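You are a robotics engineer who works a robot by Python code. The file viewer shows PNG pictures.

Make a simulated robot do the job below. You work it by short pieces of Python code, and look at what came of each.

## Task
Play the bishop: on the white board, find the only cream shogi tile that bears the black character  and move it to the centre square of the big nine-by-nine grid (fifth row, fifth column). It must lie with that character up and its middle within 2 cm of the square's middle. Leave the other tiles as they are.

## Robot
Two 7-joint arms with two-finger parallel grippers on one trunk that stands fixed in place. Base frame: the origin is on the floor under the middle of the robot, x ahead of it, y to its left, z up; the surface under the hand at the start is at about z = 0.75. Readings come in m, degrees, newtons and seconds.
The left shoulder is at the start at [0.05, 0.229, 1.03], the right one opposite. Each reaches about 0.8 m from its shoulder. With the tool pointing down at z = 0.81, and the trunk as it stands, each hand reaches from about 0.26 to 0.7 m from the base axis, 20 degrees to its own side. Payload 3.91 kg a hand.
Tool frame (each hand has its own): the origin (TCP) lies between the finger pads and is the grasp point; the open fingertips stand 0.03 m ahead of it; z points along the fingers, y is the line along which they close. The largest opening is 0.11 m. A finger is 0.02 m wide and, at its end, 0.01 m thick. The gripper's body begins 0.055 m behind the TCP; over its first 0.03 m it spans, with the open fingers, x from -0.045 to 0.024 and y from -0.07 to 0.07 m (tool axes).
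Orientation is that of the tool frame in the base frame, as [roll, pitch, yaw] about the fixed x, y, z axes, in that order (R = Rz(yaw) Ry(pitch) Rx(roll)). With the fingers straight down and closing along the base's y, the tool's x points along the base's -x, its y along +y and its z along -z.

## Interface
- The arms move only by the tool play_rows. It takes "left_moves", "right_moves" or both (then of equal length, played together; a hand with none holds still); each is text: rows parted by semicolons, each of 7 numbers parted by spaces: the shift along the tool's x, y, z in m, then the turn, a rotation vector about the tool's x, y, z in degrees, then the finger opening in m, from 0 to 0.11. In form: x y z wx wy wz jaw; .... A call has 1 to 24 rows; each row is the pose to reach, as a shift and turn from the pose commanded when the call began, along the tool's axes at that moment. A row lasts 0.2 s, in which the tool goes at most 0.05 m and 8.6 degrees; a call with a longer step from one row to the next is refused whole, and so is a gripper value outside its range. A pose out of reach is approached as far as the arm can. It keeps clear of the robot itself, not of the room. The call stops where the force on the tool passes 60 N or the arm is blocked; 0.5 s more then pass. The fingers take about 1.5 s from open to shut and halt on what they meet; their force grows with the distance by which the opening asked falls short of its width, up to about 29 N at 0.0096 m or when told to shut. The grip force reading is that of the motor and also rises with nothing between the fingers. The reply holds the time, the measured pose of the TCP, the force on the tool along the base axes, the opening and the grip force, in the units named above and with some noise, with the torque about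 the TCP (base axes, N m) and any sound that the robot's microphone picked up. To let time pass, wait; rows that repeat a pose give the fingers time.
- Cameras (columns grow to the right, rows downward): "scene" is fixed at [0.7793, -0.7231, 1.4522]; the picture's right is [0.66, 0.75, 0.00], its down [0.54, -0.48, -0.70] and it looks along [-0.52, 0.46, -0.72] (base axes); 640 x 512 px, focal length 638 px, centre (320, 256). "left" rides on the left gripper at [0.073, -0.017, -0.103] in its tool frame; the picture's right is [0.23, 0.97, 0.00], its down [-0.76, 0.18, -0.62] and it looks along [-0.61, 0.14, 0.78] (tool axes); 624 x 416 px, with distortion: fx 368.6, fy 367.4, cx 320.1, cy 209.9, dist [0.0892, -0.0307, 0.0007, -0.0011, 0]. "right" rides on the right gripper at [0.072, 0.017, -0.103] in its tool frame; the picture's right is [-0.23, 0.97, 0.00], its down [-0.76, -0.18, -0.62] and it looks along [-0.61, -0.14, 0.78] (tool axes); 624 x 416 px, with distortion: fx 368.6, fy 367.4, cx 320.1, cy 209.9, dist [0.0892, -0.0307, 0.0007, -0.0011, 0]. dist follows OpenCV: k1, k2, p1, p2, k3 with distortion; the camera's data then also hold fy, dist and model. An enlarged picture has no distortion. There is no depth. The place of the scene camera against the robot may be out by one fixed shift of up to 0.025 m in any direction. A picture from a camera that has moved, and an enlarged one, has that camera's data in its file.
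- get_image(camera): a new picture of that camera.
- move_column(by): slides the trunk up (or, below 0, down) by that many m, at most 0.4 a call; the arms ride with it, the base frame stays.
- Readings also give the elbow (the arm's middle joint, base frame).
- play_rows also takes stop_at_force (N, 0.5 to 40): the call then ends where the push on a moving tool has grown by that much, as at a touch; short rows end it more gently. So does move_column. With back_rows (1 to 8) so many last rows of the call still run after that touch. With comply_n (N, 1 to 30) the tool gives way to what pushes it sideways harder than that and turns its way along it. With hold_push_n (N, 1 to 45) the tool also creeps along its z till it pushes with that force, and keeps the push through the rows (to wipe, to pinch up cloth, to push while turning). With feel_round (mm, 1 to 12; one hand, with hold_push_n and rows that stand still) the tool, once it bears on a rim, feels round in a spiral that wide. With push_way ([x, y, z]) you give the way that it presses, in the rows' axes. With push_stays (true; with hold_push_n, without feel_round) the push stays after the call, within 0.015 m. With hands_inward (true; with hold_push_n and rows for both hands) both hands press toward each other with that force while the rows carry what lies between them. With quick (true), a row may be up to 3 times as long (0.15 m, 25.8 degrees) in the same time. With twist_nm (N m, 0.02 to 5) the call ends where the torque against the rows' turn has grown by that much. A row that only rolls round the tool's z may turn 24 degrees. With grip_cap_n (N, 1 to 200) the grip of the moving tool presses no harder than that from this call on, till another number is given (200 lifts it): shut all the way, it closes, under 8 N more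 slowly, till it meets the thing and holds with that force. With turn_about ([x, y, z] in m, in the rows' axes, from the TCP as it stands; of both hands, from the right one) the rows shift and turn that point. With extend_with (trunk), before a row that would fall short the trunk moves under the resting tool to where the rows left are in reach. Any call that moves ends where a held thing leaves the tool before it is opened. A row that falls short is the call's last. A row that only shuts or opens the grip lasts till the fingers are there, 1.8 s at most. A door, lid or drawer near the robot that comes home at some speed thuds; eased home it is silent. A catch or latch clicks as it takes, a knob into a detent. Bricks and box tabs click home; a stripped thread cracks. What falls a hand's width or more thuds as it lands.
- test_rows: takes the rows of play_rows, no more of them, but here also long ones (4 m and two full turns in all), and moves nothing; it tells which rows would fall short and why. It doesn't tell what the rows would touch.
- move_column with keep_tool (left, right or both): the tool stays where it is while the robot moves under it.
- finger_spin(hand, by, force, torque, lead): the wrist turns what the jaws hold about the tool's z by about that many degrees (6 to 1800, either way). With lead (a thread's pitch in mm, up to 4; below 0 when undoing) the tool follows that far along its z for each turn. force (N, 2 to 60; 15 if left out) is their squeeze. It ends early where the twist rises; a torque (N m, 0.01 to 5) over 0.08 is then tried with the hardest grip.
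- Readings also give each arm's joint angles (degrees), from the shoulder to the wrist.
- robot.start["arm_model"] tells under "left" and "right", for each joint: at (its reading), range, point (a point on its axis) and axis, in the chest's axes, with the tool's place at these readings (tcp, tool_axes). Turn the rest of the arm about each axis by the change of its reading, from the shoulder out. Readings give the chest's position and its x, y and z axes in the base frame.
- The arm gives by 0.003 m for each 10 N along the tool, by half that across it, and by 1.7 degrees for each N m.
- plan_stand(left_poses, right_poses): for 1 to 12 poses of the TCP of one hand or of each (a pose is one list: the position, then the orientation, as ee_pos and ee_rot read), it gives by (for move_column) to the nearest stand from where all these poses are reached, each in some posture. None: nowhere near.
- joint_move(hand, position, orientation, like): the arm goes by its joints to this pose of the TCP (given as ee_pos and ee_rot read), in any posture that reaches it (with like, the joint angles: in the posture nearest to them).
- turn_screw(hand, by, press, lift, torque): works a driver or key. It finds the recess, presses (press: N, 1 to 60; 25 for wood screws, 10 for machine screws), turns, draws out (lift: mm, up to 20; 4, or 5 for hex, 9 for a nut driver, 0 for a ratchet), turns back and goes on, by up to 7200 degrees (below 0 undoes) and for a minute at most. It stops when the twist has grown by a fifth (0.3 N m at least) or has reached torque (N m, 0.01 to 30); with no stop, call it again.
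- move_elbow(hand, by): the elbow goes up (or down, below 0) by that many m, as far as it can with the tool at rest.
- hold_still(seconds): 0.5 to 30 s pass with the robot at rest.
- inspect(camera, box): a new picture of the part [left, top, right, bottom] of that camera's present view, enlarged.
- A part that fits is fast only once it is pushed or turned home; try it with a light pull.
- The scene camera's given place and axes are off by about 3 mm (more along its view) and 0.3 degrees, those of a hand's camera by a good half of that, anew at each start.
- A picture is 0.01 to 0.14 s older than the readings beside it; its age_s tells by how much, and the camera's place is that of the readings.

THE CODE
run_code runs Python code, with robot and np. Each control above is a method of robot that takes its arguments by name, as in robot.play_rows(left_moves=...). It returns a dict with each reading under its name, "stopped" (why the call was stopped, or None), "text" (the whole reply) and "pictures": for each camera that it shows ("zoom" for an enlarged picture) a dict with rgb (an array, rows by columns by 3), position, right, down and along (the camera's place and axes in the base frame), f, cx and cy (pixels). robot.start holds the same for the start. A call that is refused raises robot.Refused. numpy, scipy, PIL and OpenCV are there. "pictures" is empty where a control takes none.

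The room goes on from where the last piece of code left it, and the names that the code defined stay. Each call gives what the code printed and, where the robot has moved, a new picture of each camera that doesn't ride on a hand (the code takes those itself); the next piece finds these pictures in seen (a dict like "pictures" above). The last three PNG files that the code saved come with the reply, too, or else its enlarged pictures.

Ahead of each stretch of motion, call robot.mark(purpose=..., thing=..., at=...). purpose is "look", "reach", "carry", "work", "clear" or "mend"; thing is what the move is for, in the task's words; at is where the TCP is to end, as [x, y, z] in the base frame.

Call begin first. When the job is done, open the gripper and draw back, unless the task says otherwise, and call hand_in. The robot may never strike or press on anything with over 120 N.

Request:
begin()

```text
The code runs in /workdir/runs/start0.
clock: 0.0
left_ee_pos: [0.4809, -0.0068, 0.9941]
left_ee_rot: [-180.0, 0.0, 180.0]
left_contact_force: [-0.4, 0.9, 0.3]
left_moment: [0.01, 0.0, -0.04]
left_finger_gap: 0.11
left_gripper_force: 0.1
left_joint angles: [101.7, 7.6, -77.7, 72.8, -82.7, 106.5, -112.5]
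left_elbow: [0.3535, 0.2499, 1.0977]
right_ee_pos: [0.3706, -0.4431, 1.0425]
right_ee_rot: [180.0, 0.0, 179.9]
right_contact_force: [-0.5, 0.6, -0.5]
right_moment: [-0.03, 0.02, -0.04]
right_finger_gap: 0.1101
right_gripper_force: 0.1
right_joint angles: [-4.8, 117.9, 18.6, 96.5, 119.4, -98.5, 14.6]
right_elbow: [0.0824, -0.4992, 1.1761]
trunk travel left (down, up): [-0.25, 0.253]
chest position: [-0.0002, 0.0001, 1.03]
chest axes: [[1.0, 0.0002, 0.0], [-0.0002, 1.0, 0.0], [0.0, 0.0, 1.0]]
at 0 s; pictures: scene
```

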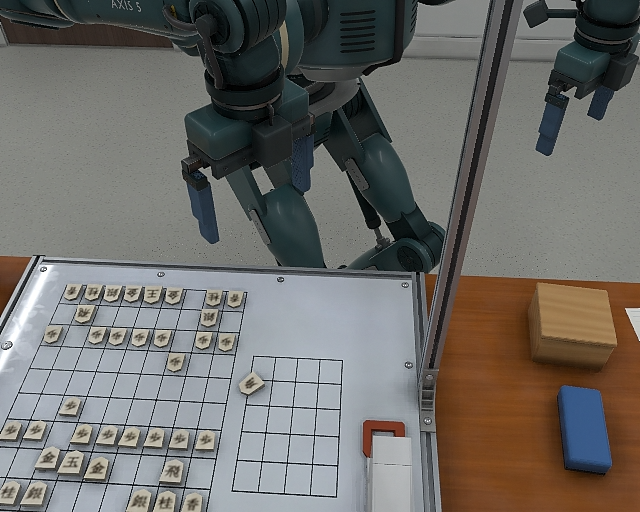

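```python
from PIL import Image
import json
print(robot.start.keys())
print(robot.start['text'] if 'text' in robot.start else '')
def save(p,name):
    Image.fromarray(np.asarray(p['rgb']).astype(np.uint8)).save(name)
for c in ['left','right']:
    r=robot.get_image(camera=c)
    p=r['pictures'][c]; save(p,c+'.png')
    print({k:v for k,v in p.items() if k!='rgb'})
r=robot.inspect(camera='scene',box=[0,256,320,512])
p=r['pictures']['zoom']; save(p,'z.png'); print({k:v for k,v in p.items() if k!='rgb'}, p['rgb'].shape)
print({k:v for k,v in robot.start['pictures']['scene'].items() if k!='rgb'})
```

```text
dict_keys(['stopped', 'text', 'clock', 'left_ee_pos', 'left_ee_rot', 'left_contact_force', 'left_moment', 'left_finger_gap', 'left_gripper_force', 'left_joint angles', 'left_elbow', 'right_ee_pos', 'right_ee_rot', 'right_contact_force', 'right_moment', 'right_finger_gap', 'right_gripper_force', 'right_joint angles', 'right_elbow', 'trunk travel left (down, up)', 'chest position', 'chest axes', 'pictures', 'arm_model'])
clock: 0.0
left_ee_pos: [0.4809, -0.0068, 0.9941]
left_ee_rot: [-180.0, 0.0, 180.0]
left_contact_force: [-0.4, 0.9, 0.3]
left_moment: [0.01, 0.0, -0.04]
left_finger_gap: 0.11
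left_gripper_force: 0.1
left_joint angles: [101.7, 7.6, -77.7, 72.8, -82.7, 106.5, -112.5]
left_elbow: [0.3535, 0.2499, 1.0977]
right_ee_pos: [0.3706, -0.4431, 1.0425]
right_ee_rot: [180.0, 0.0, 179.9]
right_contact_force: [-0.5, 0.6, -0.5]
right_moment: [-0.03, 0.02, -0.04]
right_finger_gap: 0.1101
right_gripper_force: 0.1
right_joint angles: [-4.8, 117.9, 18.6, 96.5, 119.4, -98.5, 14.6]
right_elbow: [0.0824, -0.4992, 1.1761]
trunk travel left (down, up): [-0.25, 0.253]
chest position: [-0.0002, 0.0001, 1.03]
chest axes: [[1.0, 0.0002, 0.0], [-0.0002, 1.0, 0.0], [0.0, 0.0, 1.0]]
{'position': array([ 0.4088, -0.0257,  1.0978]), 'right': array([-2.279e-01,  9.737e-01, -1.000e-04]), 'down': array([0.7609, 0.1781, 0.624 ]), 'along': array([ 0.6075,  0.1421, -0.7815]), 'f': 368.6, 'cx': 320.1, 'cy': 209.9, 'fy': 367.4, 'dist': array([ 0.0892, -0.0307,  0.0007, -0.0011,  0.    ]), 'model': 'radial', 'age_s': 0.101}
{'position': array([ 0.2981, -0.4268,  1.1449]), 'right': array([ 2.265e-01,  9.740e-01, -7.000e-04]), 'down': array([ 0.7614, -0.1766,  0.6238]), 'along': array([ 0.6074, -0.1418, -0.7816]), 'f': 368.6, 'cx': 320.1, 'cy': 209.9, 'fy': 367.4, 'dist': array([ 0.0892, -0.0307,  0.0007, -0.0011,  0.    ]), 'model': 'radial', 'age_s': 0.092}
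{'position': array([ 0.7793, -0.7231,  1.4522]), 'right': array([0.6639, 0.7478, 0.    ]), 'down': array([ 0.5372, -0.4769, -0.6956]), 'along': array([-0.5202,  0.4618, -0.7184]), 'f': 1275.0, 'cx': 640.0, 'cy': 0.0, 'age_s': 0.085} (512, 640, 3)
{'position': array([ 0.7793, -0.7231,  1.4522]), 'right': array([0.6639, 0.7478, 0.    ]), 'down': array([ 0.5372, -0.4769, -0.6956]), 'along': array([-0.5202,  0.4618, -0.7184]), 'f': 637.5, 'cx': 320.0, 'cy': 256.0, 'age_s': 0.085}
at 0 s; pictures: left.png, right.png, z.png
```

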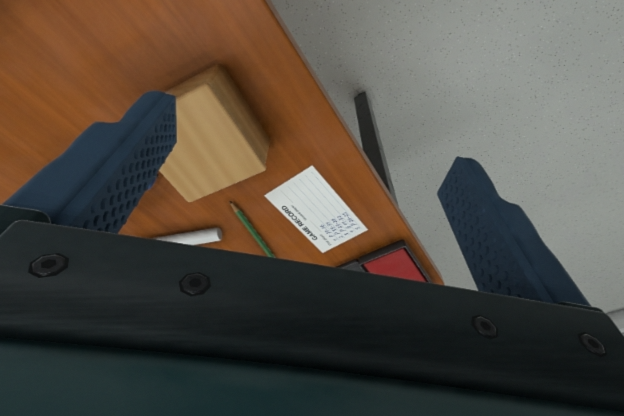

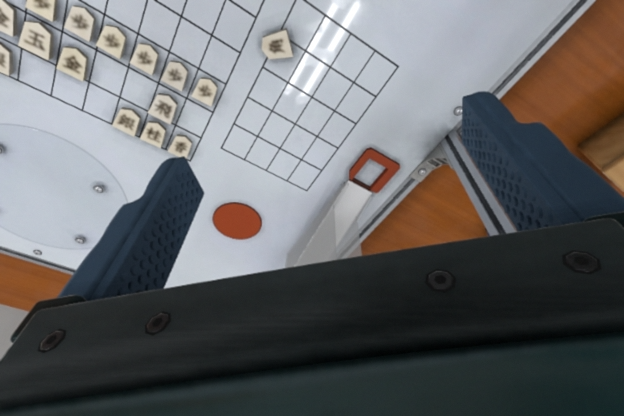

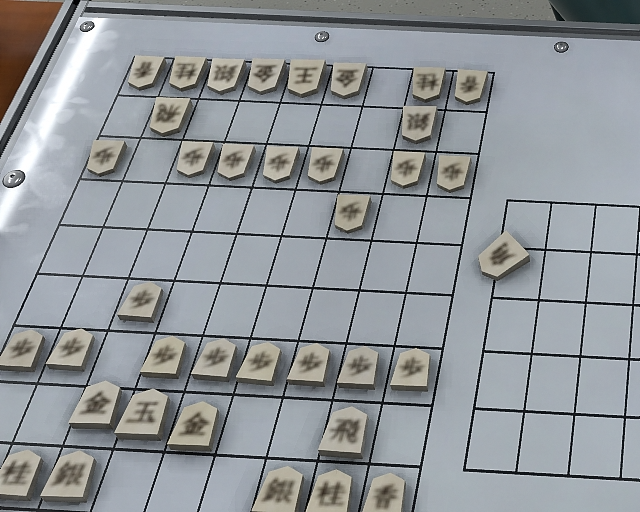

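```python
r=robot.inspect(camera='scene',box=[220,358,284,409])
p=r['pictures']['zoom']; save(p,'z1.png'); print({k:v for k,v in p.items() if k!='rgb'}, p['rgb'].shape); zs1=p
r=robot.inspect(camera='right',box=[225,10,330,80])
p=r['pictures']['zoom']; save(p,'z2.png'); print({k:v for k,v in p.items() if k!='rgb'}, p['rgb'].shape); zr1=p
r=robot.inspect(camera='right',box=[0,0,270,180])
p=r['pictures']['zoom']; save(p,'z3.png'); print({k:v for k,v in p.items() if k!='rgb'}, p['rgb'].shape); zr2=p
```

```text
{'position': array([ 0.7793, -0.7231,  1.4522]), 'right': array([0.6639, 0.7478, 0.    ]), 'down': array([ 0.5372, -0.4769, -0.6956]), 'along': array([-0.5202,  0.4618, -0.7184]), 'f': 6375.0, 'cx': 1000.0, 'cy': -1019.0, 'age_s': 0.085} (512, 640, 3)
{'position': array([ 0.2981, -0.4268,  1.1449]), 'right': array([ 2.265e-01,  9.740e-01, -7.000e-04]), 'down': array([ 0.7614, -0.1766,  0.6238]), 'along': array([ 0.6074, -0.1418, -0.7816]), 'f': 2223.0, 'cx': 564.3, 'cy': 1185.7, 'age_s': 0.092} (414, 624, 3)
{'position': array([ 0.2981, -0.4268,  1.1449]), 'right': array([ 2.265e-01,  9.740e-01, -7.000e-04]), 'down': array([ 0.7614, -0.1766,  0.6238]), 'along': array([ 0.6074, -0.1418, -0.7816]), 'f': 863.7, 'cx': 726.3, 'cy': 481.2, 'age_s': 0.092} (414, 624, 3)
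at 0 s; pictures: z1.png, z2.png, z3.png
```

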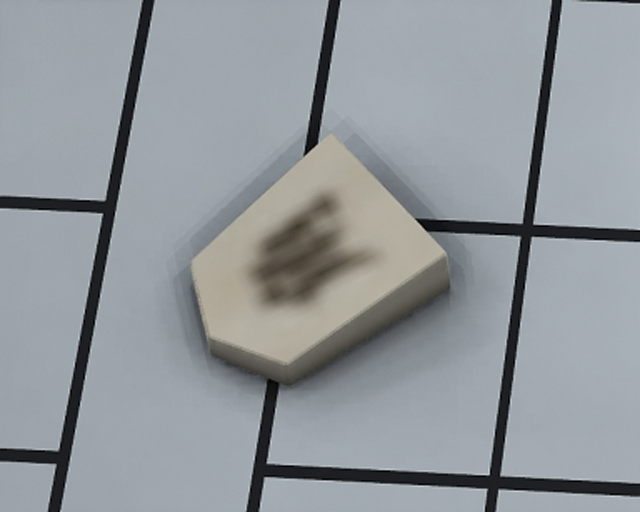

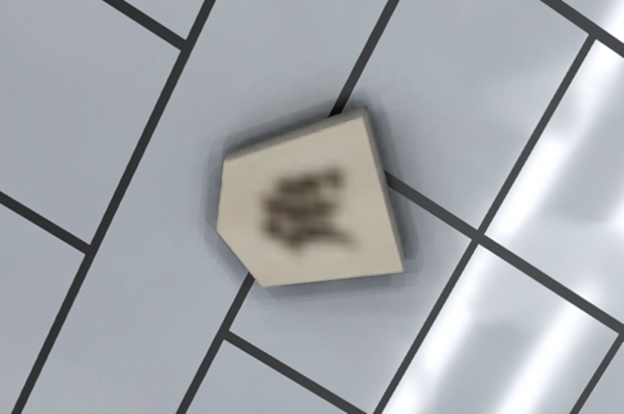

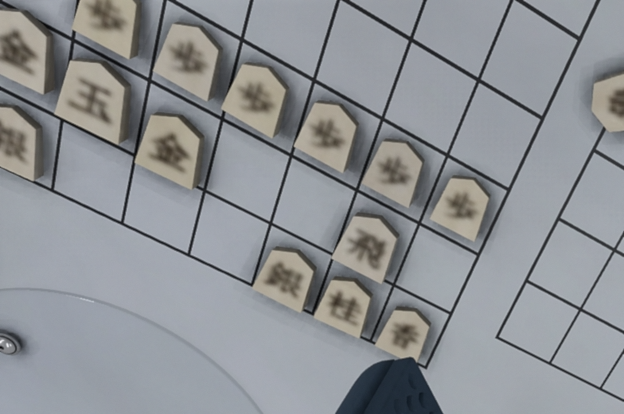

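```python
import cv2
def ray(p,u,v):
    if 'dist' in p and p.get('dist') is not None:
        K=np.array([[p['f'],0,p['cx']],[0,p.get('fy',p['f']),p['cy']],[0,0,1.]])
        x,y=cv2.undistortPoints(np.array([[[u,v]]],float),K,np.array(p['dist']))[0,0]
    else:
        x=(u-p['cx'])/p['f']; y=(v-p['cy'])/p.get('fy',p['f'])
    d=np.array(p['along'])+x*np.array(p['right'])+y*np.array(p['down'])
    return np.array(p['position']),d/np.linalg.norm(d)
def onz(p,u,v,z):
    o,d=ray(p,u,v); return o+d*(z-o[2])/d[2]
def tri(obs):
    A=np.zeros((3,3));b=np.zeros(3);rs=[]
    for p,u,v in obs:
        o,d=ray(p,u,v);M=np.eye(3)-np.outer(d,d);A+=M;b+=M@o;rs.append((M,o))
    X=np.linalg.solve(A,b)
    return X,[np.linalg.norm(M@(X-o)) for M,o in rs]
def proj(p,X):
    X=np.atleast_2d(X)-np.array(p['position'])
    c=np.stack([X@p['right'],X@p['down'],X@p['along']],1)
    if 'dist' in p and p.get('dist') is not None:
        K=np.array([[p['f'],0,p['cx']],[0,p.get('fy',p['f']),p['cy']],[0,0,1.]])
        return cv2.projectPoints(c,np.zeros(3),np.zeros(3),K,np.array(p['dist']))[0][:,0]
    return np.stack([p['cx']+p['f']*c[:,0]/c[:,2],p['cy']+p.get('fy',p['f'])*c[:,1]/c[:,2]],1)
np.set_printoptions(precision=4,suppress=True)
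S=[(331,134),(447,254),(288,364),(209,338),(192,263)]
Rr=[(364,109),(403,270),(262,286),(217,229),(224,160)]
for s,r_ in zip(S,Rr):
    print(tri([(zs1,*s),(zr1,*r_)]))
print('grid')
for s,r_ in [((527,230),(480,236)),((262,470),(228,335)),((108,207),(186,46)),((63,458),(91,250))]:
    print(tri([(zs1,*s),(zr1,*r_)]))
def ortho(p,x0,x1,y0,y1,z,res=0.0005):
    xs=np.arange(x1,x0,-res); ys=np.arange(y1,y0,-res)
    Xg,Yg=np.meshgrid(xs,ys,indexing='ij')
    uv=proj(p,np.stack([Xg.ravel(),Yg.ravel(),np.full(Xg.size,z)],1)).reshape(*Xg.shape,2).astype(np.float32)
    return cv2.remap(np.asarray(p['rgb']).astype(np.uint8),uv[...,0],uv[...,1],cv2.INTER_CUBIC)
sc=robot.get_image(camera='scene')['pictures']['scene']
rp=robot.get_image(camera='right')['pictures']['right']
Image.fromarray(ortho(sc,0.1,0.8,-0.9,0.1,0.76,0.001)).save('o1.png')
Image.fromarray(ortho(rp,0.1,0.8,-0.9,0.1,0.76,0.001)).save('o2.png')
```

```text
(array([ 0.3753, -0.4787,  0.7594]), [np.float64(0.0007436025050016536), np.float64(0.0007436025050016661)])
(array([ 0.4003, -0.4791,  0.7609]), [np.float64(0.0007739888293460725), np.float64(0.0007739888293462035)])
(array([ 0.3982, -0.5032,  0.7582]), [np.float64(0.0006216167730507697), np.float64(0.0006216167730507864)])
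(array([ 0.388 , -0.5079,  0.757 ]), [np.float64(0.0006958827114668543), np.float64(0.0006958827114668599)])
(array([ 0.378 , -0.5032,  0.7576]), [np.float64(0.0006140369816994219), np.float64(0.0006140369816991296)])
grid
(array([ 0.3999, -0.4663,  0.7529]), [np.float64(0.0009518721288885853), np.float64(0.00095187212888859)])
(array([ 0.4057, -0.5128,  0.7532]), [np.float64(0.0011066882992945223), np.float64(0.0011066882992943118)])
(array([ 0.3613, -0.5047,  0.7527]), [np.float64(0.00069218116958281), np.float64(0.0006921811695827868)])
(array([ 0.3874, -0.5306,  0.7527]), [np.float64(0.0006646503475127434), np.float64(0.0006646503475128214)])
at 0 s; pictures: o1.png, o2.png
```

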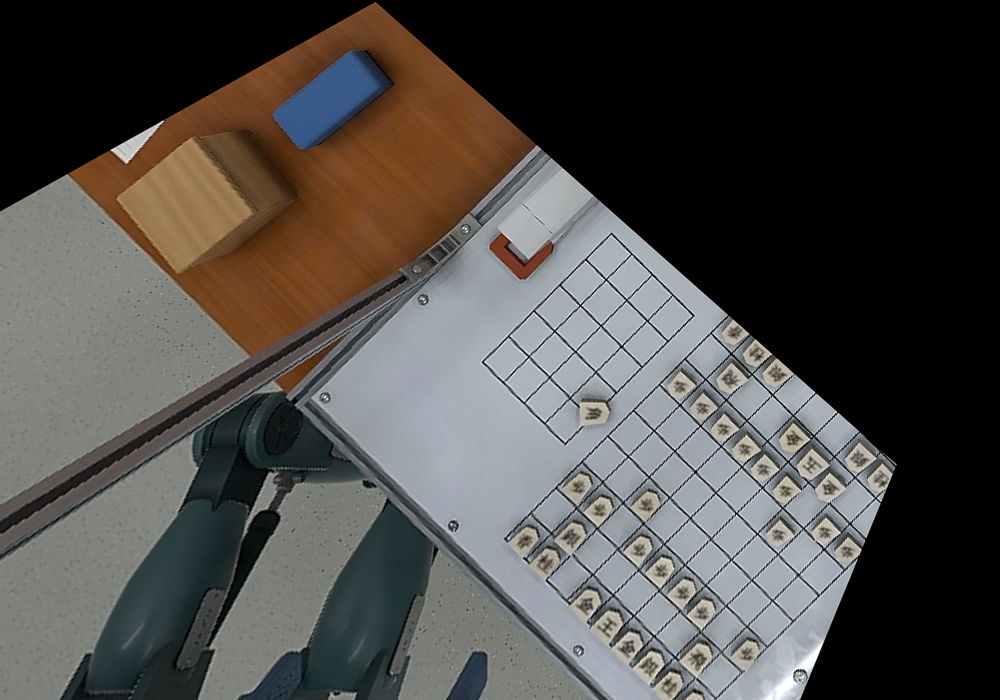

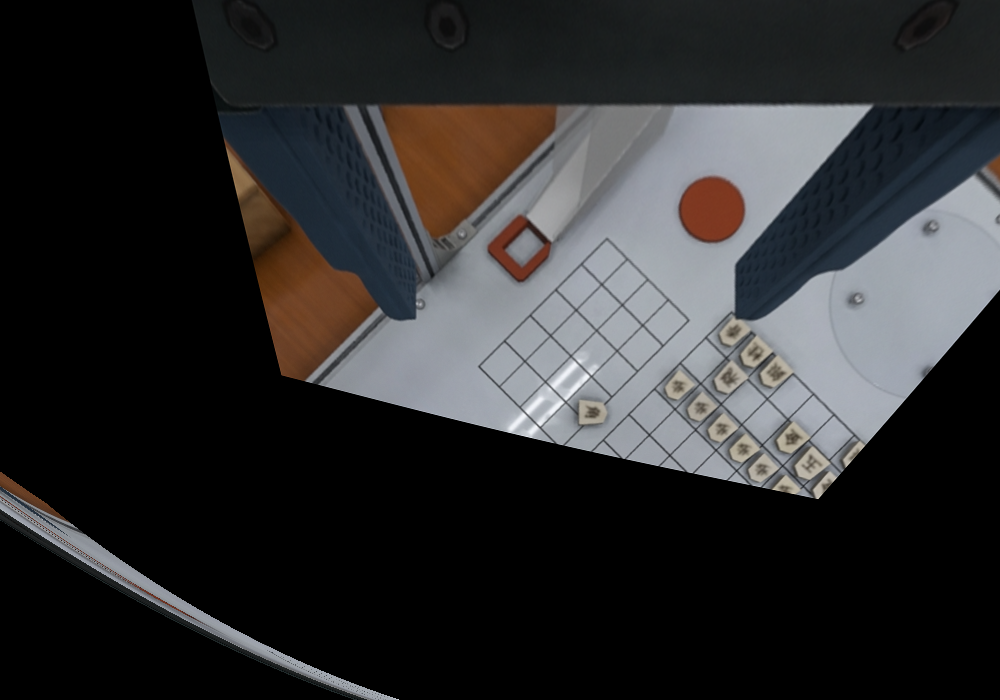

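```python
r=robot.inspect(camera='scene',box=[0,270,290,502]); zg=r['pictures']['zoom']
save(zg,'zg.png')
o=ortho(zg,0.05,0.55,-0.85,-0.4,0.752,0.0005)
Image.fromarray(o).save('o1.png')
```

```text
at 0 s; pictures: zg.png, o1.png
```

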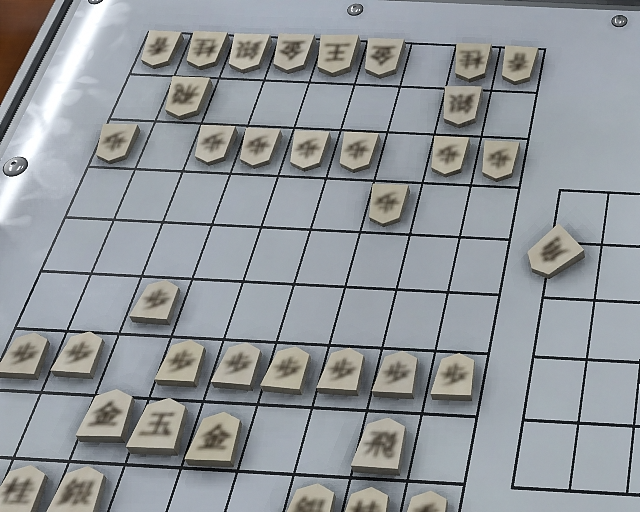

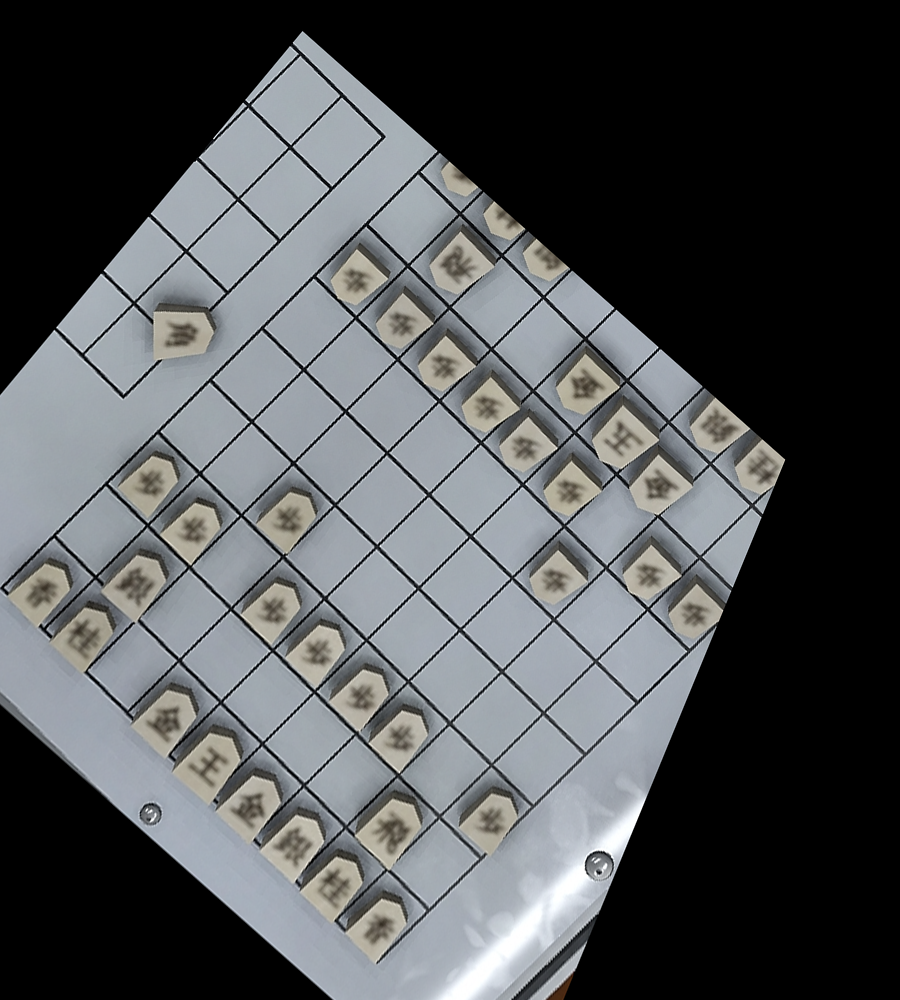

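```python
from scipy.spatial.transform import Rotation as Rot, Slerp
print(robot.start['arm_model']['right'])
def Rm(rpy): return Rot.from_euler('xyz',rpy,degrees=True)
def down(yaw): return Rm([180,0,yaw])
cmd={'p':np.array(robot.start['right_ee_pos']),'R':Rm(robot.start['right_ee_rot'])}
def mkrows(poses,base=None):
    b=base or cmd
    out=[]
    for p,R,j in poses:
        s=b['R'].inv().apply(np.array(p)-b['p']); w=(b['R'].inv()*R).as_rotvec(degrees=True)
        out.append(' '.join('%.5f'%v for v in [*s,*w,j]))
    return '; '.join(out)
hover=np.array([0.388,-0.491,0.835])
T=[(hover,down(92),0.045),((0.388,-0.491,0.783),down(92),0.045),((0.388,-0.491,0.83),down(92),0.025),((0.28,-0.612,0.83),down(135),0.025),((0.28,-0.612,0.783),down(135),0.025),((0.28,-0.612,0.92),down(135),0.05)]
print(robot.test_rows(right_moves=mkrows(T))['text'])
```

```text
{'at': [-4.78, 117.87, 18.6, 96.52, 119.41, -98.5, 14.55], 'range': [[-66.0, 170.0], [-23.0, 147.0], [-147.0, 147.0], [2.0, 144.0], [-164.0, 164.0], [-115.0, 115.0], [-172.0, 172.0]], 'point': [[0.05, -0.1646, 0.0], [0.05, -0.229, 0.0], [0.0536, -0.3112, 0.0433], [0.0814, -0.5001, 0.1484], [0.1763, -0.4934, 0.1724], [0.3716, -0.4428, 0.2025], [0.3716, -0.4428, 0.1475]], 'axis': [[0.0, -1.0, 0.0], [-0.9965, 0.0, 0.0833], [0.0389, -0.884, 0.4658], [-0.2481, 0.443, 0.8615], [0.9573, 0.2485, 0.1479], [0.2512, -0.9679, 0.0001], [0.0001, -0.0001, -1.0]], 'slides': [False, False, False, False, False, False, False], 'tcp': [0.3716, -0.4428, 0.0125], 'tool_axes': [[-1.0, 0.0, -0.0001], [0.0, 1.0, -0.0001], [0.0001, -0.0001, -1.0]]}
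every row is in reach
at 0 s; pictures: scene
```

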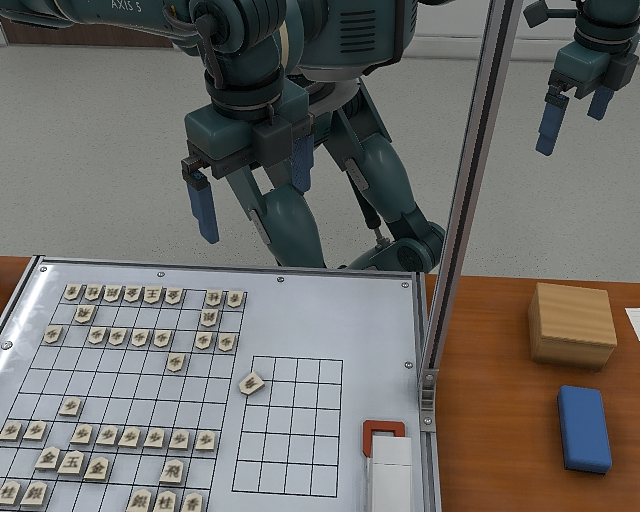

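```python
def ease(n):
    t=np.arange(1,n+1)/n
    return 0.5*t+0.5*(0.5-0.5*np.cos(np.pi*t))
jaw=[0.11]
def seg(p1,R1,j1,n):
    sl=Slerp([0,1],Rot.concatenate([cmd['R'],R1]))
    return [(cmd['p']+(np.array(p1)-cmd['p'])*s, sl(min(s,1.0)), jaw[0]+(j1-jaw[0])*s) for s in ease(n)]
def play(poses,**k):
    r=robot.play_rows(right_moves=mkrows(poses),**k)
    if r['stopped'] is None:
        cmd['p']=np.array(poses[-1][0],float); cmd['R']=poses[-1][1]
    else:
        cmd['p']=np.array(r['right_ee_pos']); cmd['R']=Rm(r['right_ee_rot'])
    jaw[0]=poses[-1][2]
    print(r['stopped'], {k:v for k,v in r.items() if k.startswith('right') or k=='clock'})
    return r
hover=np.array([0.388,-0.491,0.83])
robot.mark(purpose='reach',thing='cream shogi tile with the bishop character',at=hover.tolist())
r=play(seg(hover,down(90),0.046,15))
h1=robot.get_image(camera='right')['pictures']['right']; save(h1,'h1.png')
print({k:v for k,v in h1.items() if k!='rgb'})
print(proj(h1,[0.388,-0.493,0.759]))
```

```text
None {'clock': 3.4, 'right_ee_pos': [0.3889, -0.4915, 0.8307], 'right_ee_rot': [-179.9, 0.1, 90.2], 'right_contact_force': [0.4, 0.5, 0.1], 'right_moment': [-0.02, -0.04, -0.01], 'right_finger_gap': 0.0458, 'right_gripper_force': 0.1, 'right_joint angles': [-21.3, 111.6, 1.7, 98.4, 108.3, -67.6, 99.1], 'right_elbow': [0.1084, -0.5185, 1.1279], "right joints allow a turn about the tool's z of": [100.0, -270.0]}
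{'position': array([ 0.4064, -0.4192,  0.9341]), 'right': array([ 0.974 , -0.2267, -0.0022]), 'down': array([-0.1758, -0.7612,  0.6242]), 'along': array([-0.1432, -0.6076, -0.7813]), 'f': 368.6, 'cx': 320.1, 'cy': 209.9, 'fy': 367.4, 'dist': array([ 0.0892, -0.0307,  0.0007, -0.0011,  0.    ]), 'model': 'radial', 'age_s': 0.104}
[[318.4486 109.8642]]
at 3 s; pictures: scene, h1.png
```

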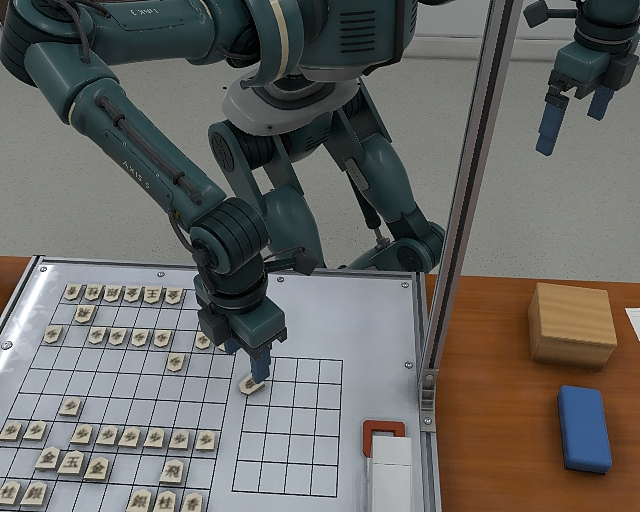

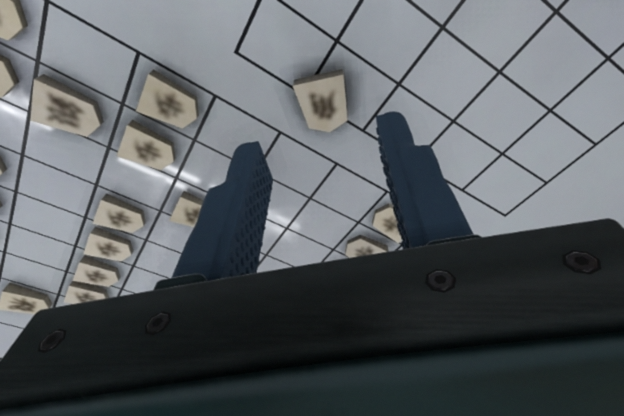

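```python
zh=robot.inspect(camera='right',box=[230,30,410,150])['pictures']['zoom']; save(zh,'zh.png')
print({k:v for k,v in zh.items() if k!='rgb'})
for s,r_ in list(zip(S,Rr))+[((527,230),(480,236)),((262,470),(228,335)),((108,207),(186,46)),((63,458),(91,250))]:
    X,_=tri([(zs1,*s),(zr1,*r_)]); print(X,proj(zh,X))
```

```text
{'position': array([ 0.4064, -0.4192,  0.9341]), 'right': array([ 0.974 , -0.2267, -0.0022]), 'down': array([-0.1758, -0.7612,  0.6242]), 'along': array([-0.1432, -0.6076, -0.7813]), 'f': 1287.0, 'cx': 311.9, 'cy': 620.4, 'age_s': 0.104}
[ 0.3753 -0.4787  0.7594] [[192.8102 196.4886]]
[ 0.4003 -0.4791  0.7609] [[371.4107 162.4407]]
[ 0.3982 -0.5032  0.7582] [[389.3433 318.7674]]
[ 0.388  -0.5079  0.757 ] [[328.8711 357.7934]]
[ 0.378  -0.5032  0.7576] [[256.8061 345.2197]]
[ 0.3999 -0.4663  0.7529] [[347.6924  47.5258]]
[ 0.4057 -0.5128  0.7532] [[447.7562 350.8273]]
[ 0.3613 -0.5047  0.7527] [[156.439 361.672]]
[ 0.3874 -0.5306  0.7527] [[355.2626 468.2944]]
at 3 s; pictures: zh.png
```

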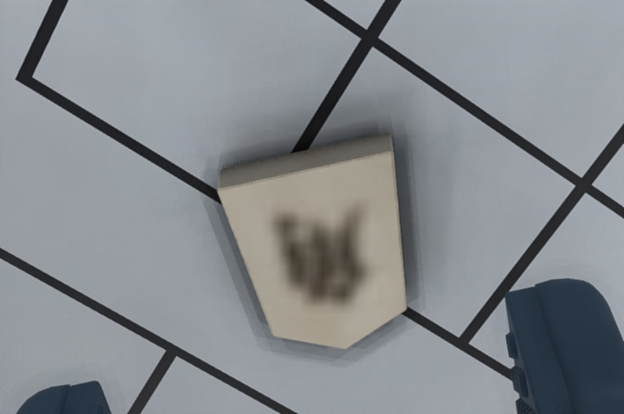

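```python
H=[(218,189),(392,151),(406,311),(347,348),(273,336),(371,38),(465,343),(172,350)]
S2=S+[(527,230),(262,470),(108,207)]; R2=Rr+[(480,236),(228,335),(186,46)]
for h,s,r_ in zip(H,S2,R2):
    a=tri([(zh,*h),(zr1,*r_)]); b=tri([(zh,*h),(zs1,*s)]); c=tri([(zh,*h),(zs1,*s),(zr1,*r_)])
    print(a[0],np.round(a[1],4),b[0],np.round(b[1],4),c[0],np.round(c[1],4))
# fingertips as seen, in tool frame
pm=np.array(r['right_ee_pos']); Rme=Rm(r['right_ee_rot'])
for yy in (-0.023,0.023,-0.033,0.033):
    print(yy,[proj(zh,pm+Rme.apply([xx,yy,0.03]))[0] for xx in (0.01,0.005,-0.01)],[proj(h1,pm+Rme.apply([xx,yy,0.03]))[0] for xx in (0.01,-0.01)])
zf=robot.inspect(camera='right',box=[180,90,480,290])['pictures']['zoom']
im=np.asarray(zf['rgb']).astype(np.uint8).copy()
for yy in (-0.023,0.023,-0.033,0.033):
    for xx in (0.01,-0.01):
        for zz in (0.03,0.0):
            u=proj(zf,pm+Rme.apply([xx,yy,zz]))[0]; cv2.circle(im,(int(round(u[0])),int(round(u[1]))),2,(255,0,0) if zz else (0,255,0),-1)
Image.fromarray(im).resize((1248,828),Image.LANCZOS).save('zf.png')
zs=robot.inspect(camera='scene',box=[200,320,310,408])['pictures']['zoom']
im=np.asarray(zs['rgb']).astype(np.uint8).copy()
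for yy in (-0.023,0.023,-0.033,0.033):
    for xx in (0.01,-0.01):
        for zz in (0.03,0.0):
            u=proj(zs,pm+Rme.apply([xx,yy,zz]))[0]; cv2.circle(im,(int(round(u[0])),int(round(u[1]))),2,(255,0,0) if zz else (0,255,0),-1)
Image.fromarray(im).save('zs.png')
```

```text
[ 0.3775 -0.4797  0.7529] [0.001 0.001] [ 0.3776 -0.4791  0.7608] [0.0019 0.0019] [ 0.3766 -0.4787  0.7591] [0.0023 0.0017 0.001 ]
[ 0.4027 -0.4799  0.7546] [0.0007 0.0007] [ 0.4019 -0.4792  0.7617] [0.0018 0.0018] [ 0.4013 -0.4789  0.7606] [0.002  0.0017 0.0007]
[ 0.4002 -0.5041  0.7537] [0.0007 0.0007] [ 0.3996 -0.5032  0.7588] [0.0015 0.0015] [ 0.3991 -0.5031  0.758 ] [0.0017 0.0014 0.0006]
[ 0.3901 -0.509   0.7517] [0.0007 0.0007] [ 0.3895 -0.5079  0.7574] [0.0018 0.0018] [ 0.389  -0.5078  0.7566] [0.002  0.0017 0.0006]
[ 0.3797 -0.5041  0.7527] [0.0006 0.0006] [ 0.3793 -0.5032  0.7577] [0.0016 0.0016] [ 0.3789 -0.5031  0.757 ] [0.0018 0.0015 0.0005]
[ 0.4027 -0.4668  0.746 ] [0.0008 0.0008] [ 0.4018 -0.4666  0.7544] [0.0018 0.0018] [ 0.4011 -0.4662  0.7529] [0.0021 0.0018 0.001 ]
[ 0.4079 -0.5132  0.7497] [0.0009 0.0009] [ 0.407  -0.5131  0.7537] [0.0018 0.0018] [ 0.4067 -0.5127  0.7531] [0.0018 0.0019 0.0008]
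[ 0.3628 -0.5055  0.7473] [0.0004 0.0004] [ 0.3625 -0.5046  0.7522] [0.0018 0.0018] [ 0.3621 -0.5045  0.7517] [0.0019 0.0017 0.0003]
-0.023 [array([ 93.6968, 371.6618]), array([107.8807, 409.1144]), array([147.2119, 512.9685])] [array([257.2128, 138.4933]), array([272.8183, 179.1691])]
0.023 [array([491.1357, 284.7995]), array([497.632 , 325.7925]), array([515.5823, 439.0621])] [array([371.7518, 113.4585]), array([378.6151, 157.9691])]
-0.033 [array([ 11.9593, 389.5259]), array([ 27.6334, 426.2699]), array([ 71.1285, 528.2332])] [array([233.4956, 143.504 ]), array([250.8613, 183.4984])]
0.033 [array([582.5143, 264.8283]), array([587.1396, 306.6573]), array([599.9098, 422.1434])] [array([398.2887, 107.466 ]), array([403.0277, 152.9996])]
at 3 s; pictures: zf.png, zs.png
```

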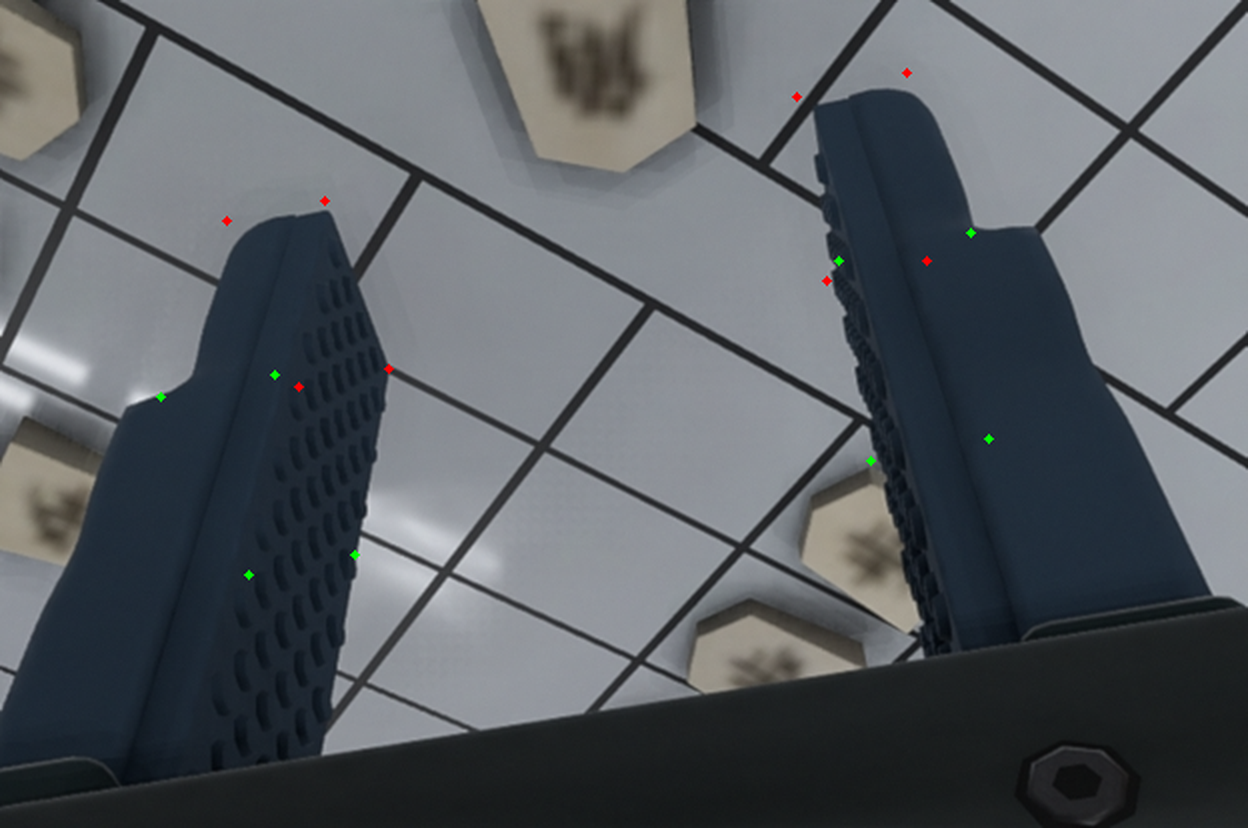

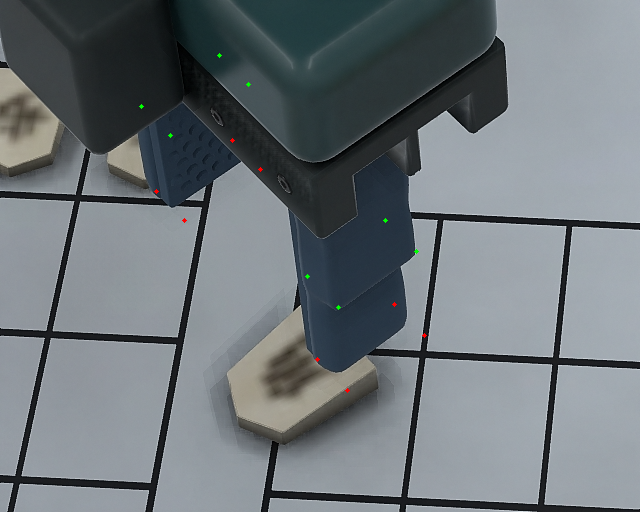

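```python
from scipy.optimize import least_squares
from scipy.ndimage import gaussian_filter
# grid model from ortho picture
def px2w(u,v): return np.array([0.55-v*0.0005,-0.4-u*0.0005,0.752])
g00=px2w(212,381); ec=(px2w(586,752)-g00)/9; er=(px2w(264,328)-g00)*0.5+(px2w(420,174)-g00)/8
pts=[g00+ec*c+er*(k-4) for k in range(10) for c in range(10)]
s0=px2w(124,397); sr=(px2w(384,136)-s0)/5
pts+=[s0+sr*k-ec*c for k in range(6) for c in range(5)]
pts=np.array(pts)
a1=ec/np.linalg.norm(ec); a2=er/np.linalg.norm(er)
def refine(p,X):
    n=41;res=0.00025
    g=(np.arange(n)-n//2)*res
    A,B=np.meshgrid(g,g,indexing='ij')
    X=X.copy()
    for it in range(3):
        W=X+A.reshape(-1,1)*a1+B.reshape(-1,1)*a2
        uv=proj(p,W).reshape(n,n,2).astype(np.float32)
        hh,ww=p['rgb'].shape[:2]
        if uv.min()<1 or uv[...,0].max()>ww-2 or uv[...,1].max()>hh-2: return None
        im=cv2.remap(np.asarray(p['rgb']).astype(np.float32),uv[...,0],uv[...,1],cv2.INTER_LINEAR)
        G=im.mean(2); med=np.median(G)
        pa=gaussian_filter(G.mean(1),2); pb=gaussian_filter(G.mean(0),2)
        def pk(q):
            i=int(np.argmin(q[1:-1]))+1; den=q[i-1]-2*q[i]+q[i+1]
            return (i+(0.5*(q[i-1]-q[i+1])/den if den>0 else 0)-n//2)*res
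        X=X+pk(pa)*a1+pk(pb)*a2
    mask=(np.abs(A)>0.0025)&(np.abs(B)>0.0025)
    if med<90 or G[mask].std()>7 or np.abs((im[...,2]-im[...,0])[mask]).std()>4 or (np.median(pa)-pa.min())<8 or (np.median(pb)-pb.min())<8: return None
    return proj(p,X)[0]
views={'s':sc,'r0':rp,'r1':h1}
obs=[]
for i,X in enumerate(pts):
    o={k:refine(p,X) for k,p in views.items()}
    o={k:v for k,v in o.items() if v is not None}
    if len(o)>=2: obs.append((i,o))
print(len(obs),{k:sum(k in o for _,o in obs) for k in views})
def adj(p,dp,dw):
    q=dict(p);Rr_=Rot.from_rotvec(dw)
    q['position']=np.array(p['position'])+dp
    for k in('right','down','along'): q[k]=Rr_.apply(p[k])
    return q
R0=Rm(robot.start['right_ee_rot']); R1=Rme
def cams(x):
    return {'s':adj(sc,x[0:3],x[3:6]),'r0':adj(rp,R0.apply(x[6:9])+x[13:16],R0.apply(x[9:12])+x[19:22]),'r1':adj(h1,R1.apply(x[6:9])+x[16:19],R1.apply(x[9:12])+x[22:25])}
def resid(x):
    C=cams(x);out=[]
    for i,o in obs:
        P=np.array([onz(C[k],*v,x[12]) for k,v in o.items()])
        out+=list(((P-P.mean(0))[:,:2]/0.0003).ravel())
    out+=list(x[0:3]/0.008)+list(x[3:6]/0.004)+list(x[6:9]/0.0015)+list(x[9:12]/0.003)+list(x[13:19]/0.0005)+list(x[19:25]/0.0015)
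    return np.array(out)
x0=np.zeros(25);x0[12]=0.752
sol=least_squares(resid,x0,loss='soft_l1',x_scale=0.001)
x=sol.x;print(x,np.sqrt(np.mean(sol.fun**2)))
print('sd',np.sqrt(np.diag(np.linalg.inv(sol.jac.T@sol.jac)))[12])
C=cams(x)
zsA=adj(zs1,x[0:3],x[3:6]); zrA=adj(zr1,R0.apply(x[6:9])+x[13:16],R0.apply(x[9:12])+x[19:22]); zhA=adj(zh,R1.apply(x[6:9])+x[16:19],R1.apply(x[9:12])+x[22:25])
for h,s,r_ in zip(H,S2,R2): 
    c=tri([(zhA,*h),(zsA,*s),(zrA,*r_)]);print(c[0],np.round(c[1],4))
cen=g00+4.5*ec+0.5*er
cenA=onz(C['s'],*proj(sc,cen)[0],x[12]);print('centre',cen,cenA)
```

```text
32 {'s': 31, 'r0': 29, 'r1': 14}
[ 0.008  -0.004   0.0028  0.0014  0.0019 -0.0017 -0.0005 -0.0006  0.0001
  0.0003 -0.0014 -0.0009  0.7501  0.0001  0.     -0.0001 -0.0001  0.
  0.0001  0.0006 -0.0002 -0.002  -0.0001  0.0007  0.0042] 0.3376685468218345
sd 0.002005495538877895
[ 0.3778 -0.4795  0.7567] [0.0008 0.0004 0.0007]
[ 0.4027 -0.4798  0.7576] [0.0004 0.0003 0.0002]
[ 0.4005 -0.5041  0.7552] [0.0007 0.0006 0.0003]
[ 0.3904 -0.5088  0.754 ] [0.0005 0.0004 0.0003]
[ 0.3802 -0.504   0.7547] [0.0006 0.0006 0.0002]
[ 0.4025 -0.4669  0.7497] [0.0005 0.0002 0.0005]
[ 0.4082 -0.5139  0.7502] [0.0006 0.0002 0.0007]
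[ 0.3633 -0.5054  0.7497] [0.0004 0.0004 0.0002]
centre [ 0.2798 -0.6125  0.752 ] [ 0.2825 -0.6137  0.7501]
at 3 s; pictures: none, as the robot has not moved
```

```python
g=np.array([0.3894,-0.491,0.7805])
robot.mark(purpose='reach',thing='cream shogi tile with the bishop character',at=[0.390,-0.4915,0.781])
zs_=[0.82,0.81,0.80,0.793,0.788,0.785,0.783,0.7816,0.7805]
p0=cmd['p'].copy()
poses=[]
for i,z in enumerate(zs_):
    s=min(1,(i+1)/3); xy=p0[:2]+(g[:2]-p0[:2])*s
    poses.append((np.array([*xy,z]),down(90-0.3*s),0.046))
r=play(poses,stop_at_force=3)
h2=robot.get_image(camera='right')['pictures']['right']; save(h2,'h2.png')
zh2=robot.inspect(camera='right',box=[215,70,425,210])['pictures']['zoom']; save(zh2,'zh2.png')
zs2=robot.inspect(camera='scene',box=[200,340,310,428])['pictures']['zoom']; save(zs2,'zs2.png')
```

```text
None {'clock': 6.4, 'right_ee_pos': [0.3909, -0.4901, 0.7799], 'right_ee_rot': [-179.7, 0.0, 89.7], 'right_contact_force': [0.8, 0.6, -0.4], 'right_moment': [0.02, 0.02, 0.02], 'right_finger_gap': 0.0458, 'right_gripper_force': 0.0, 'right_joint angles': [-33.2, 111.6, 5.7, 96.9, 106.6, -60.0, 100.2], 'right_elbow': [0.1264, -0.518, 1.1144], "right joints allow a turn about the tool's z of": [100.0, -270.0]}
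at 6 s; pictures: scene, h2.png, zh2.png, zs2.png
```

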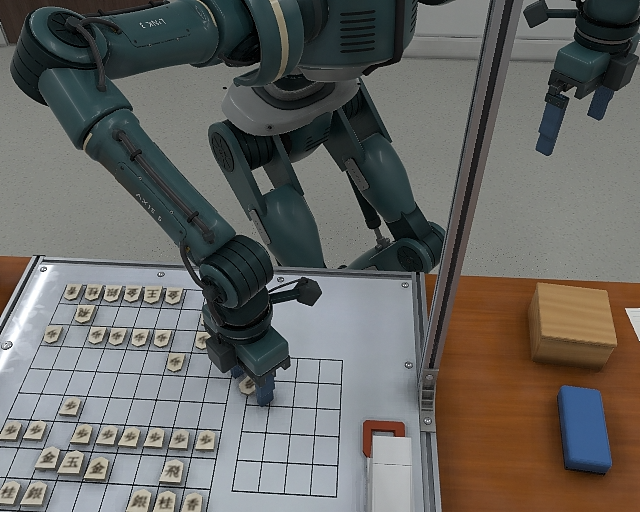

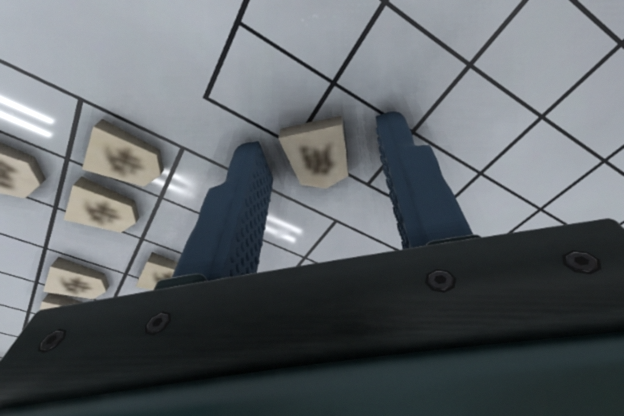

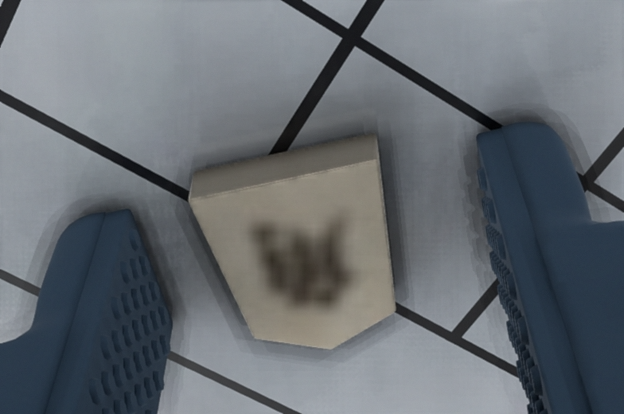

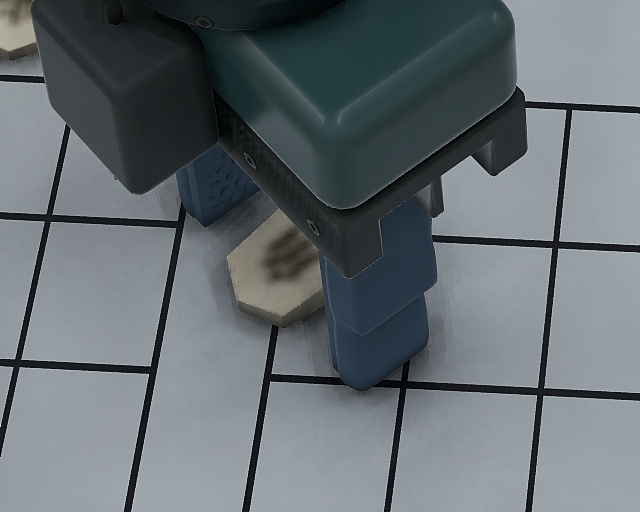

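```python
R2m=Rm(r['right_ee_rot']); p2=np.array(r['right_ee_pos'])
zh2A=adj(zh2,R2m.apply(x[6:9]),R2m.apply(x[9:12]))
H2=[(189,201),(378,158),(396,313),(331,349),(254,339),(351,37),(455,338)]
for h2_,h,s,r_ in zip(H2,H,S2,R2):
    c=tri([(zh2A,*h2_),(zhA,*h),(zsA,*s),(zrA,*r_)]);print(c[0],np.round(c[1],4))
# scale: spacing of two grid crossings and tile base
for z in (0.746,0.748,0.750,0.752):
    print(z,np.linalg.norm(onz(zh2A,351,37,z)-onz(zh2A,455,338,z)),np.linalg.norm(onz(zhA,371,38,z)-onz(zhA,465,343,z)),np.linalg.norm(onz(zsA,527,230,z)-onz(zsA,262,470,z)))
# fingertip inner front corners: intersect with tool planes y=+-gap/2
def intool(p,u,v,pp,RR):
    o,d=ray(p,u,v); return RR.inv().apply(o-pp),RR.inv().apply(d)
for z in (0.026,0.028,0.03,0.032):
    out=[]
    for (pic,u,v,pp,RR) in [(zh2A,131,210,p2,R2m),(zh2A,477,135,p2,R2m),(zh2A,172,321,p2,R2m),(C['r0'],186,158,np.array(robot.start['right_ee_pos']),R0),(C['r0'],463,97,np.array(robot.start['right_ee_pos']),R0)]:
        o,d=intool(pic,u,v,pp,RR); out.append((o+d*(z-o[2])/d[2])[:2])
    print(z,out,out[1][1]-out[0][1],out[4][1]-out[3][1])
```

```text
[ 0.378  -0.4798  0.7576] [0.001  0.0003 0.0007 0.0011]
[ 0.4027 -0.4799  0.758 ] [0.0006 0.0002 0.0005 0.0004]
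[ 0.4005 -0.5042  0.7557] [0.0006 0.0004 0.0008 0.0005]
[ 0.3903 -0.5089  0.7546] [0.0007 0.0002 0.0007 0.0005]
[ 0.3801 -0.5042  0.7553] [0.0007 0.0003 0.0009 0.0005]
[ 0.4024 -0.4671  0.7502] [0.0009 0.0002 0.0005 0.0007]
[ 0.408  -0.5139  0.7506] [0.0008 0.0003 0.0006 0.0009]
0.746 0.04888007674356401 0.04860015587711282 0.047607192499515234
0.748 0.04816706905912593 0.048083305490759065 0.0474728956903446
0.75 0.04745406137468796 0.047566455104405325 0.047338598881174074
0.752 0.04674105369024989 0.047049604718051564 0.047204302072003435
0.026 [array([ 0.0078, -0.0216]), array([0.0079, 0.024 ]), array([-0.0101, -0.0217]), array([ 0.0097, -0.0534]), array([0.0104, 0.053 ])] 0.045673877702588926 0.1063660044839731
0.028 [array([ 0.0068, -0.0222]), array([0.007 , 0.0241]), array([-0.0114, -0.0223]), array([ 0.0087, -0.0544]), array([0.0095, 0.0536])] 0.04638035856934062 0.10802484879607285
0.03 [array([ 0.0059, -0.0228]), array([0.006 , 0.0242]), array([-0.0126, -0.0229]), array([ 0.0077, -0.0555]), array([0.0085, 0.0542])] 0.04708683943609231 0.1096836931081726
0.032 [array([ 0.0049, -0.0234]), array([0.005 , 0.0244]), array([-0.0139, -0.0235]), array([ 0.0068, -0.0566]), array([0.0075, 0.0548])] 0.047793320302844 0.11134253742027235
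at 6 s; pictures: none, as the robot has not moved
```

```python
robot.mark(purpose='reach',thing='cream shogi tile with the bishop character',at=[0.390,-0.4915,0.780])
r=play([(cmd['p'].copy(),cmd['R'],0.0)],grip_cap_n=12)
zh3=robot.inspect(camera='right',box=[215,70,425,210])['pictures']['zoom']; save(zh3,'zh3.png')
zs3=robot.inspect(camera='scene',box=[200,340,310,428])['pictures']['zoom']; save(zs3,'zs3.png')
```

```text
None {'clock': 8.1, 'right_ee_pos': [0.3908, -0.49, 0.7799], 'right_ee_rot': [-179.7, 0.0, 89.8], 'right_contact_force': [-0.7, 1.0, -0.4], 'right_mean force': [-0.14, 0.22, 0.09], 'right_moment': [0.0, 0.03, -0.01], 'right_finger_gap': 0.0238, 'right_gripper_force': 10.1, 'right_joint angles': [-33.2, 111.6, 5.6, 97.0, 106.6, -60.1, 100.2], 'right_elbow': [0.1264, -0.518, 1.1144], "right joints allow a turn about the tool's z of": [100.0, -270.0]}
at 8 s; pictures: scene, zh3.png, zs3.png
```

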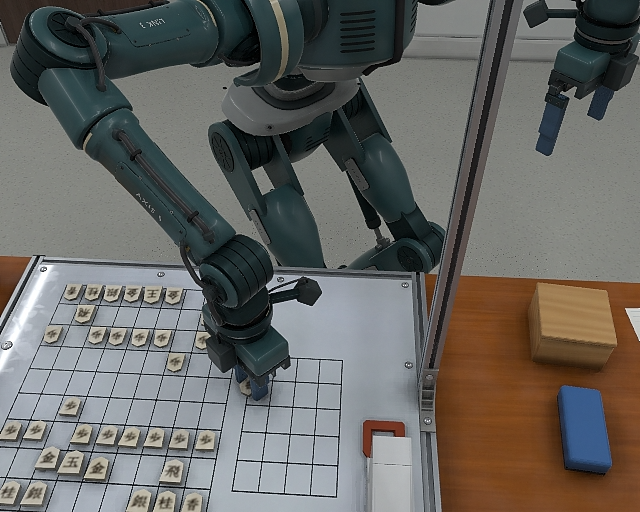

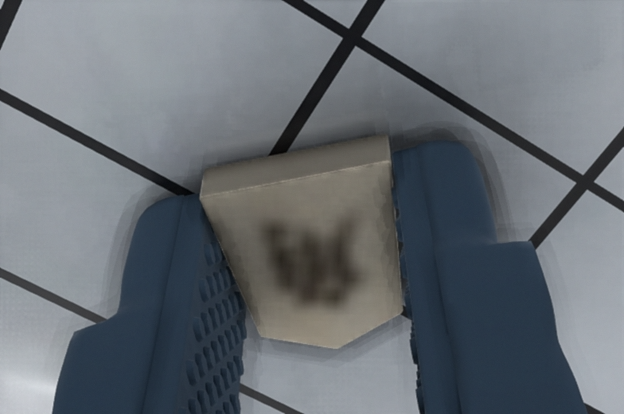

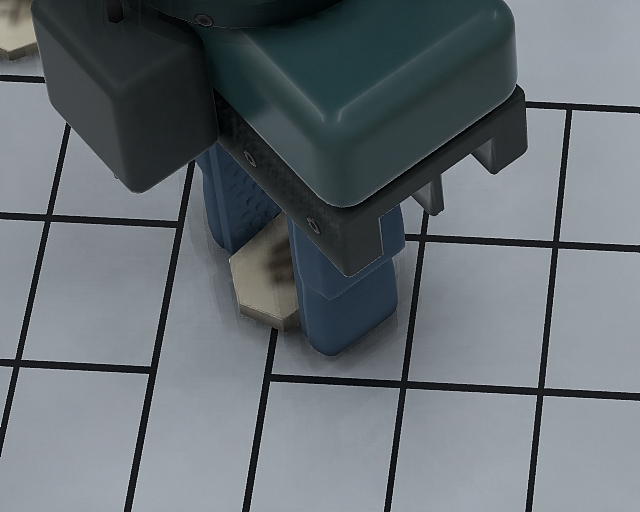

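```python
tgt=np.array([0.2785,-0.6118,0.798])
robot.mark(purpose='carry',thing='bishop tile to the centre square of the nine-by-nine grid',at=[0.280,-0.611,0.798])
p0=cmd['p'].copy(); n=16
zprof=[0.785,0.795,0.807,0.817,0.823,0.826,0.827,0.827,0.827,0.826,0.824,0.820,0.814,0.807,0.801,0.798]
poses=[]
for i in range(n):
    t=np.clip((i+1-2)/(n-3),0,1); s=0.5-0.5*np.cos(np.pi*t)
    poses.append((np.array([*(p0[:2]+(tgt[:2]-p0[:2])*s),zprof[i]]),down(89.7+(134.7-89.7)*s),0.0))
r=play(poses)
h4=robot.get_image(camera='right')['pictures']['right']
R4=Rm(r['right_ee_rot']); h4A=adj(h4,R4.apply(x[6:9]),R4.apply(x[9:12]))
im=np.asarray(h4['rgb']).astype(np.uint8).copy()
for a in(-.5,.5):
    for b in(-.5,.5):
        u=proj(h4A,cenA+a*ec+b*er)[0]; cv2.circle(im,(int(round(u[0])),int(round(u[1]))),2,(255,0,0),-1)
Image.fromarray(im).save('h4.png')
zh4=robot.inspect(camera='right',box=[215,50,425,190])['pictures']['zoom']; save(zh4,'zh4.png')
```

```text
stopped in row 15 (right hand): the held thing left the tool; the commanded pose is now the measured one {'clock': 11.5, 'right_ee_pos': [0.2851, -0.6062, 0.8123], 'right_ee_rot': [180.0, 0.0, 132.8], 'right_contact_force': [0.1, 0.4, 0.9], 'right_moment': [-0.02, 0.03, -0.02], 'right_finger_gap': 0.0082, 'right_gripper_force': 0.1, 'right_joint angles': [17.5, 113.1, -47.6, 94.2, 112.7, -61.9, 32.6], 'right_elbow': [0.0337, -0.5192, 1.136], "right joints allow a turn about the tool's z of": [170.0, -200.0]}
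at 12 s; pictures: scene, h4.png, zh4.png
```

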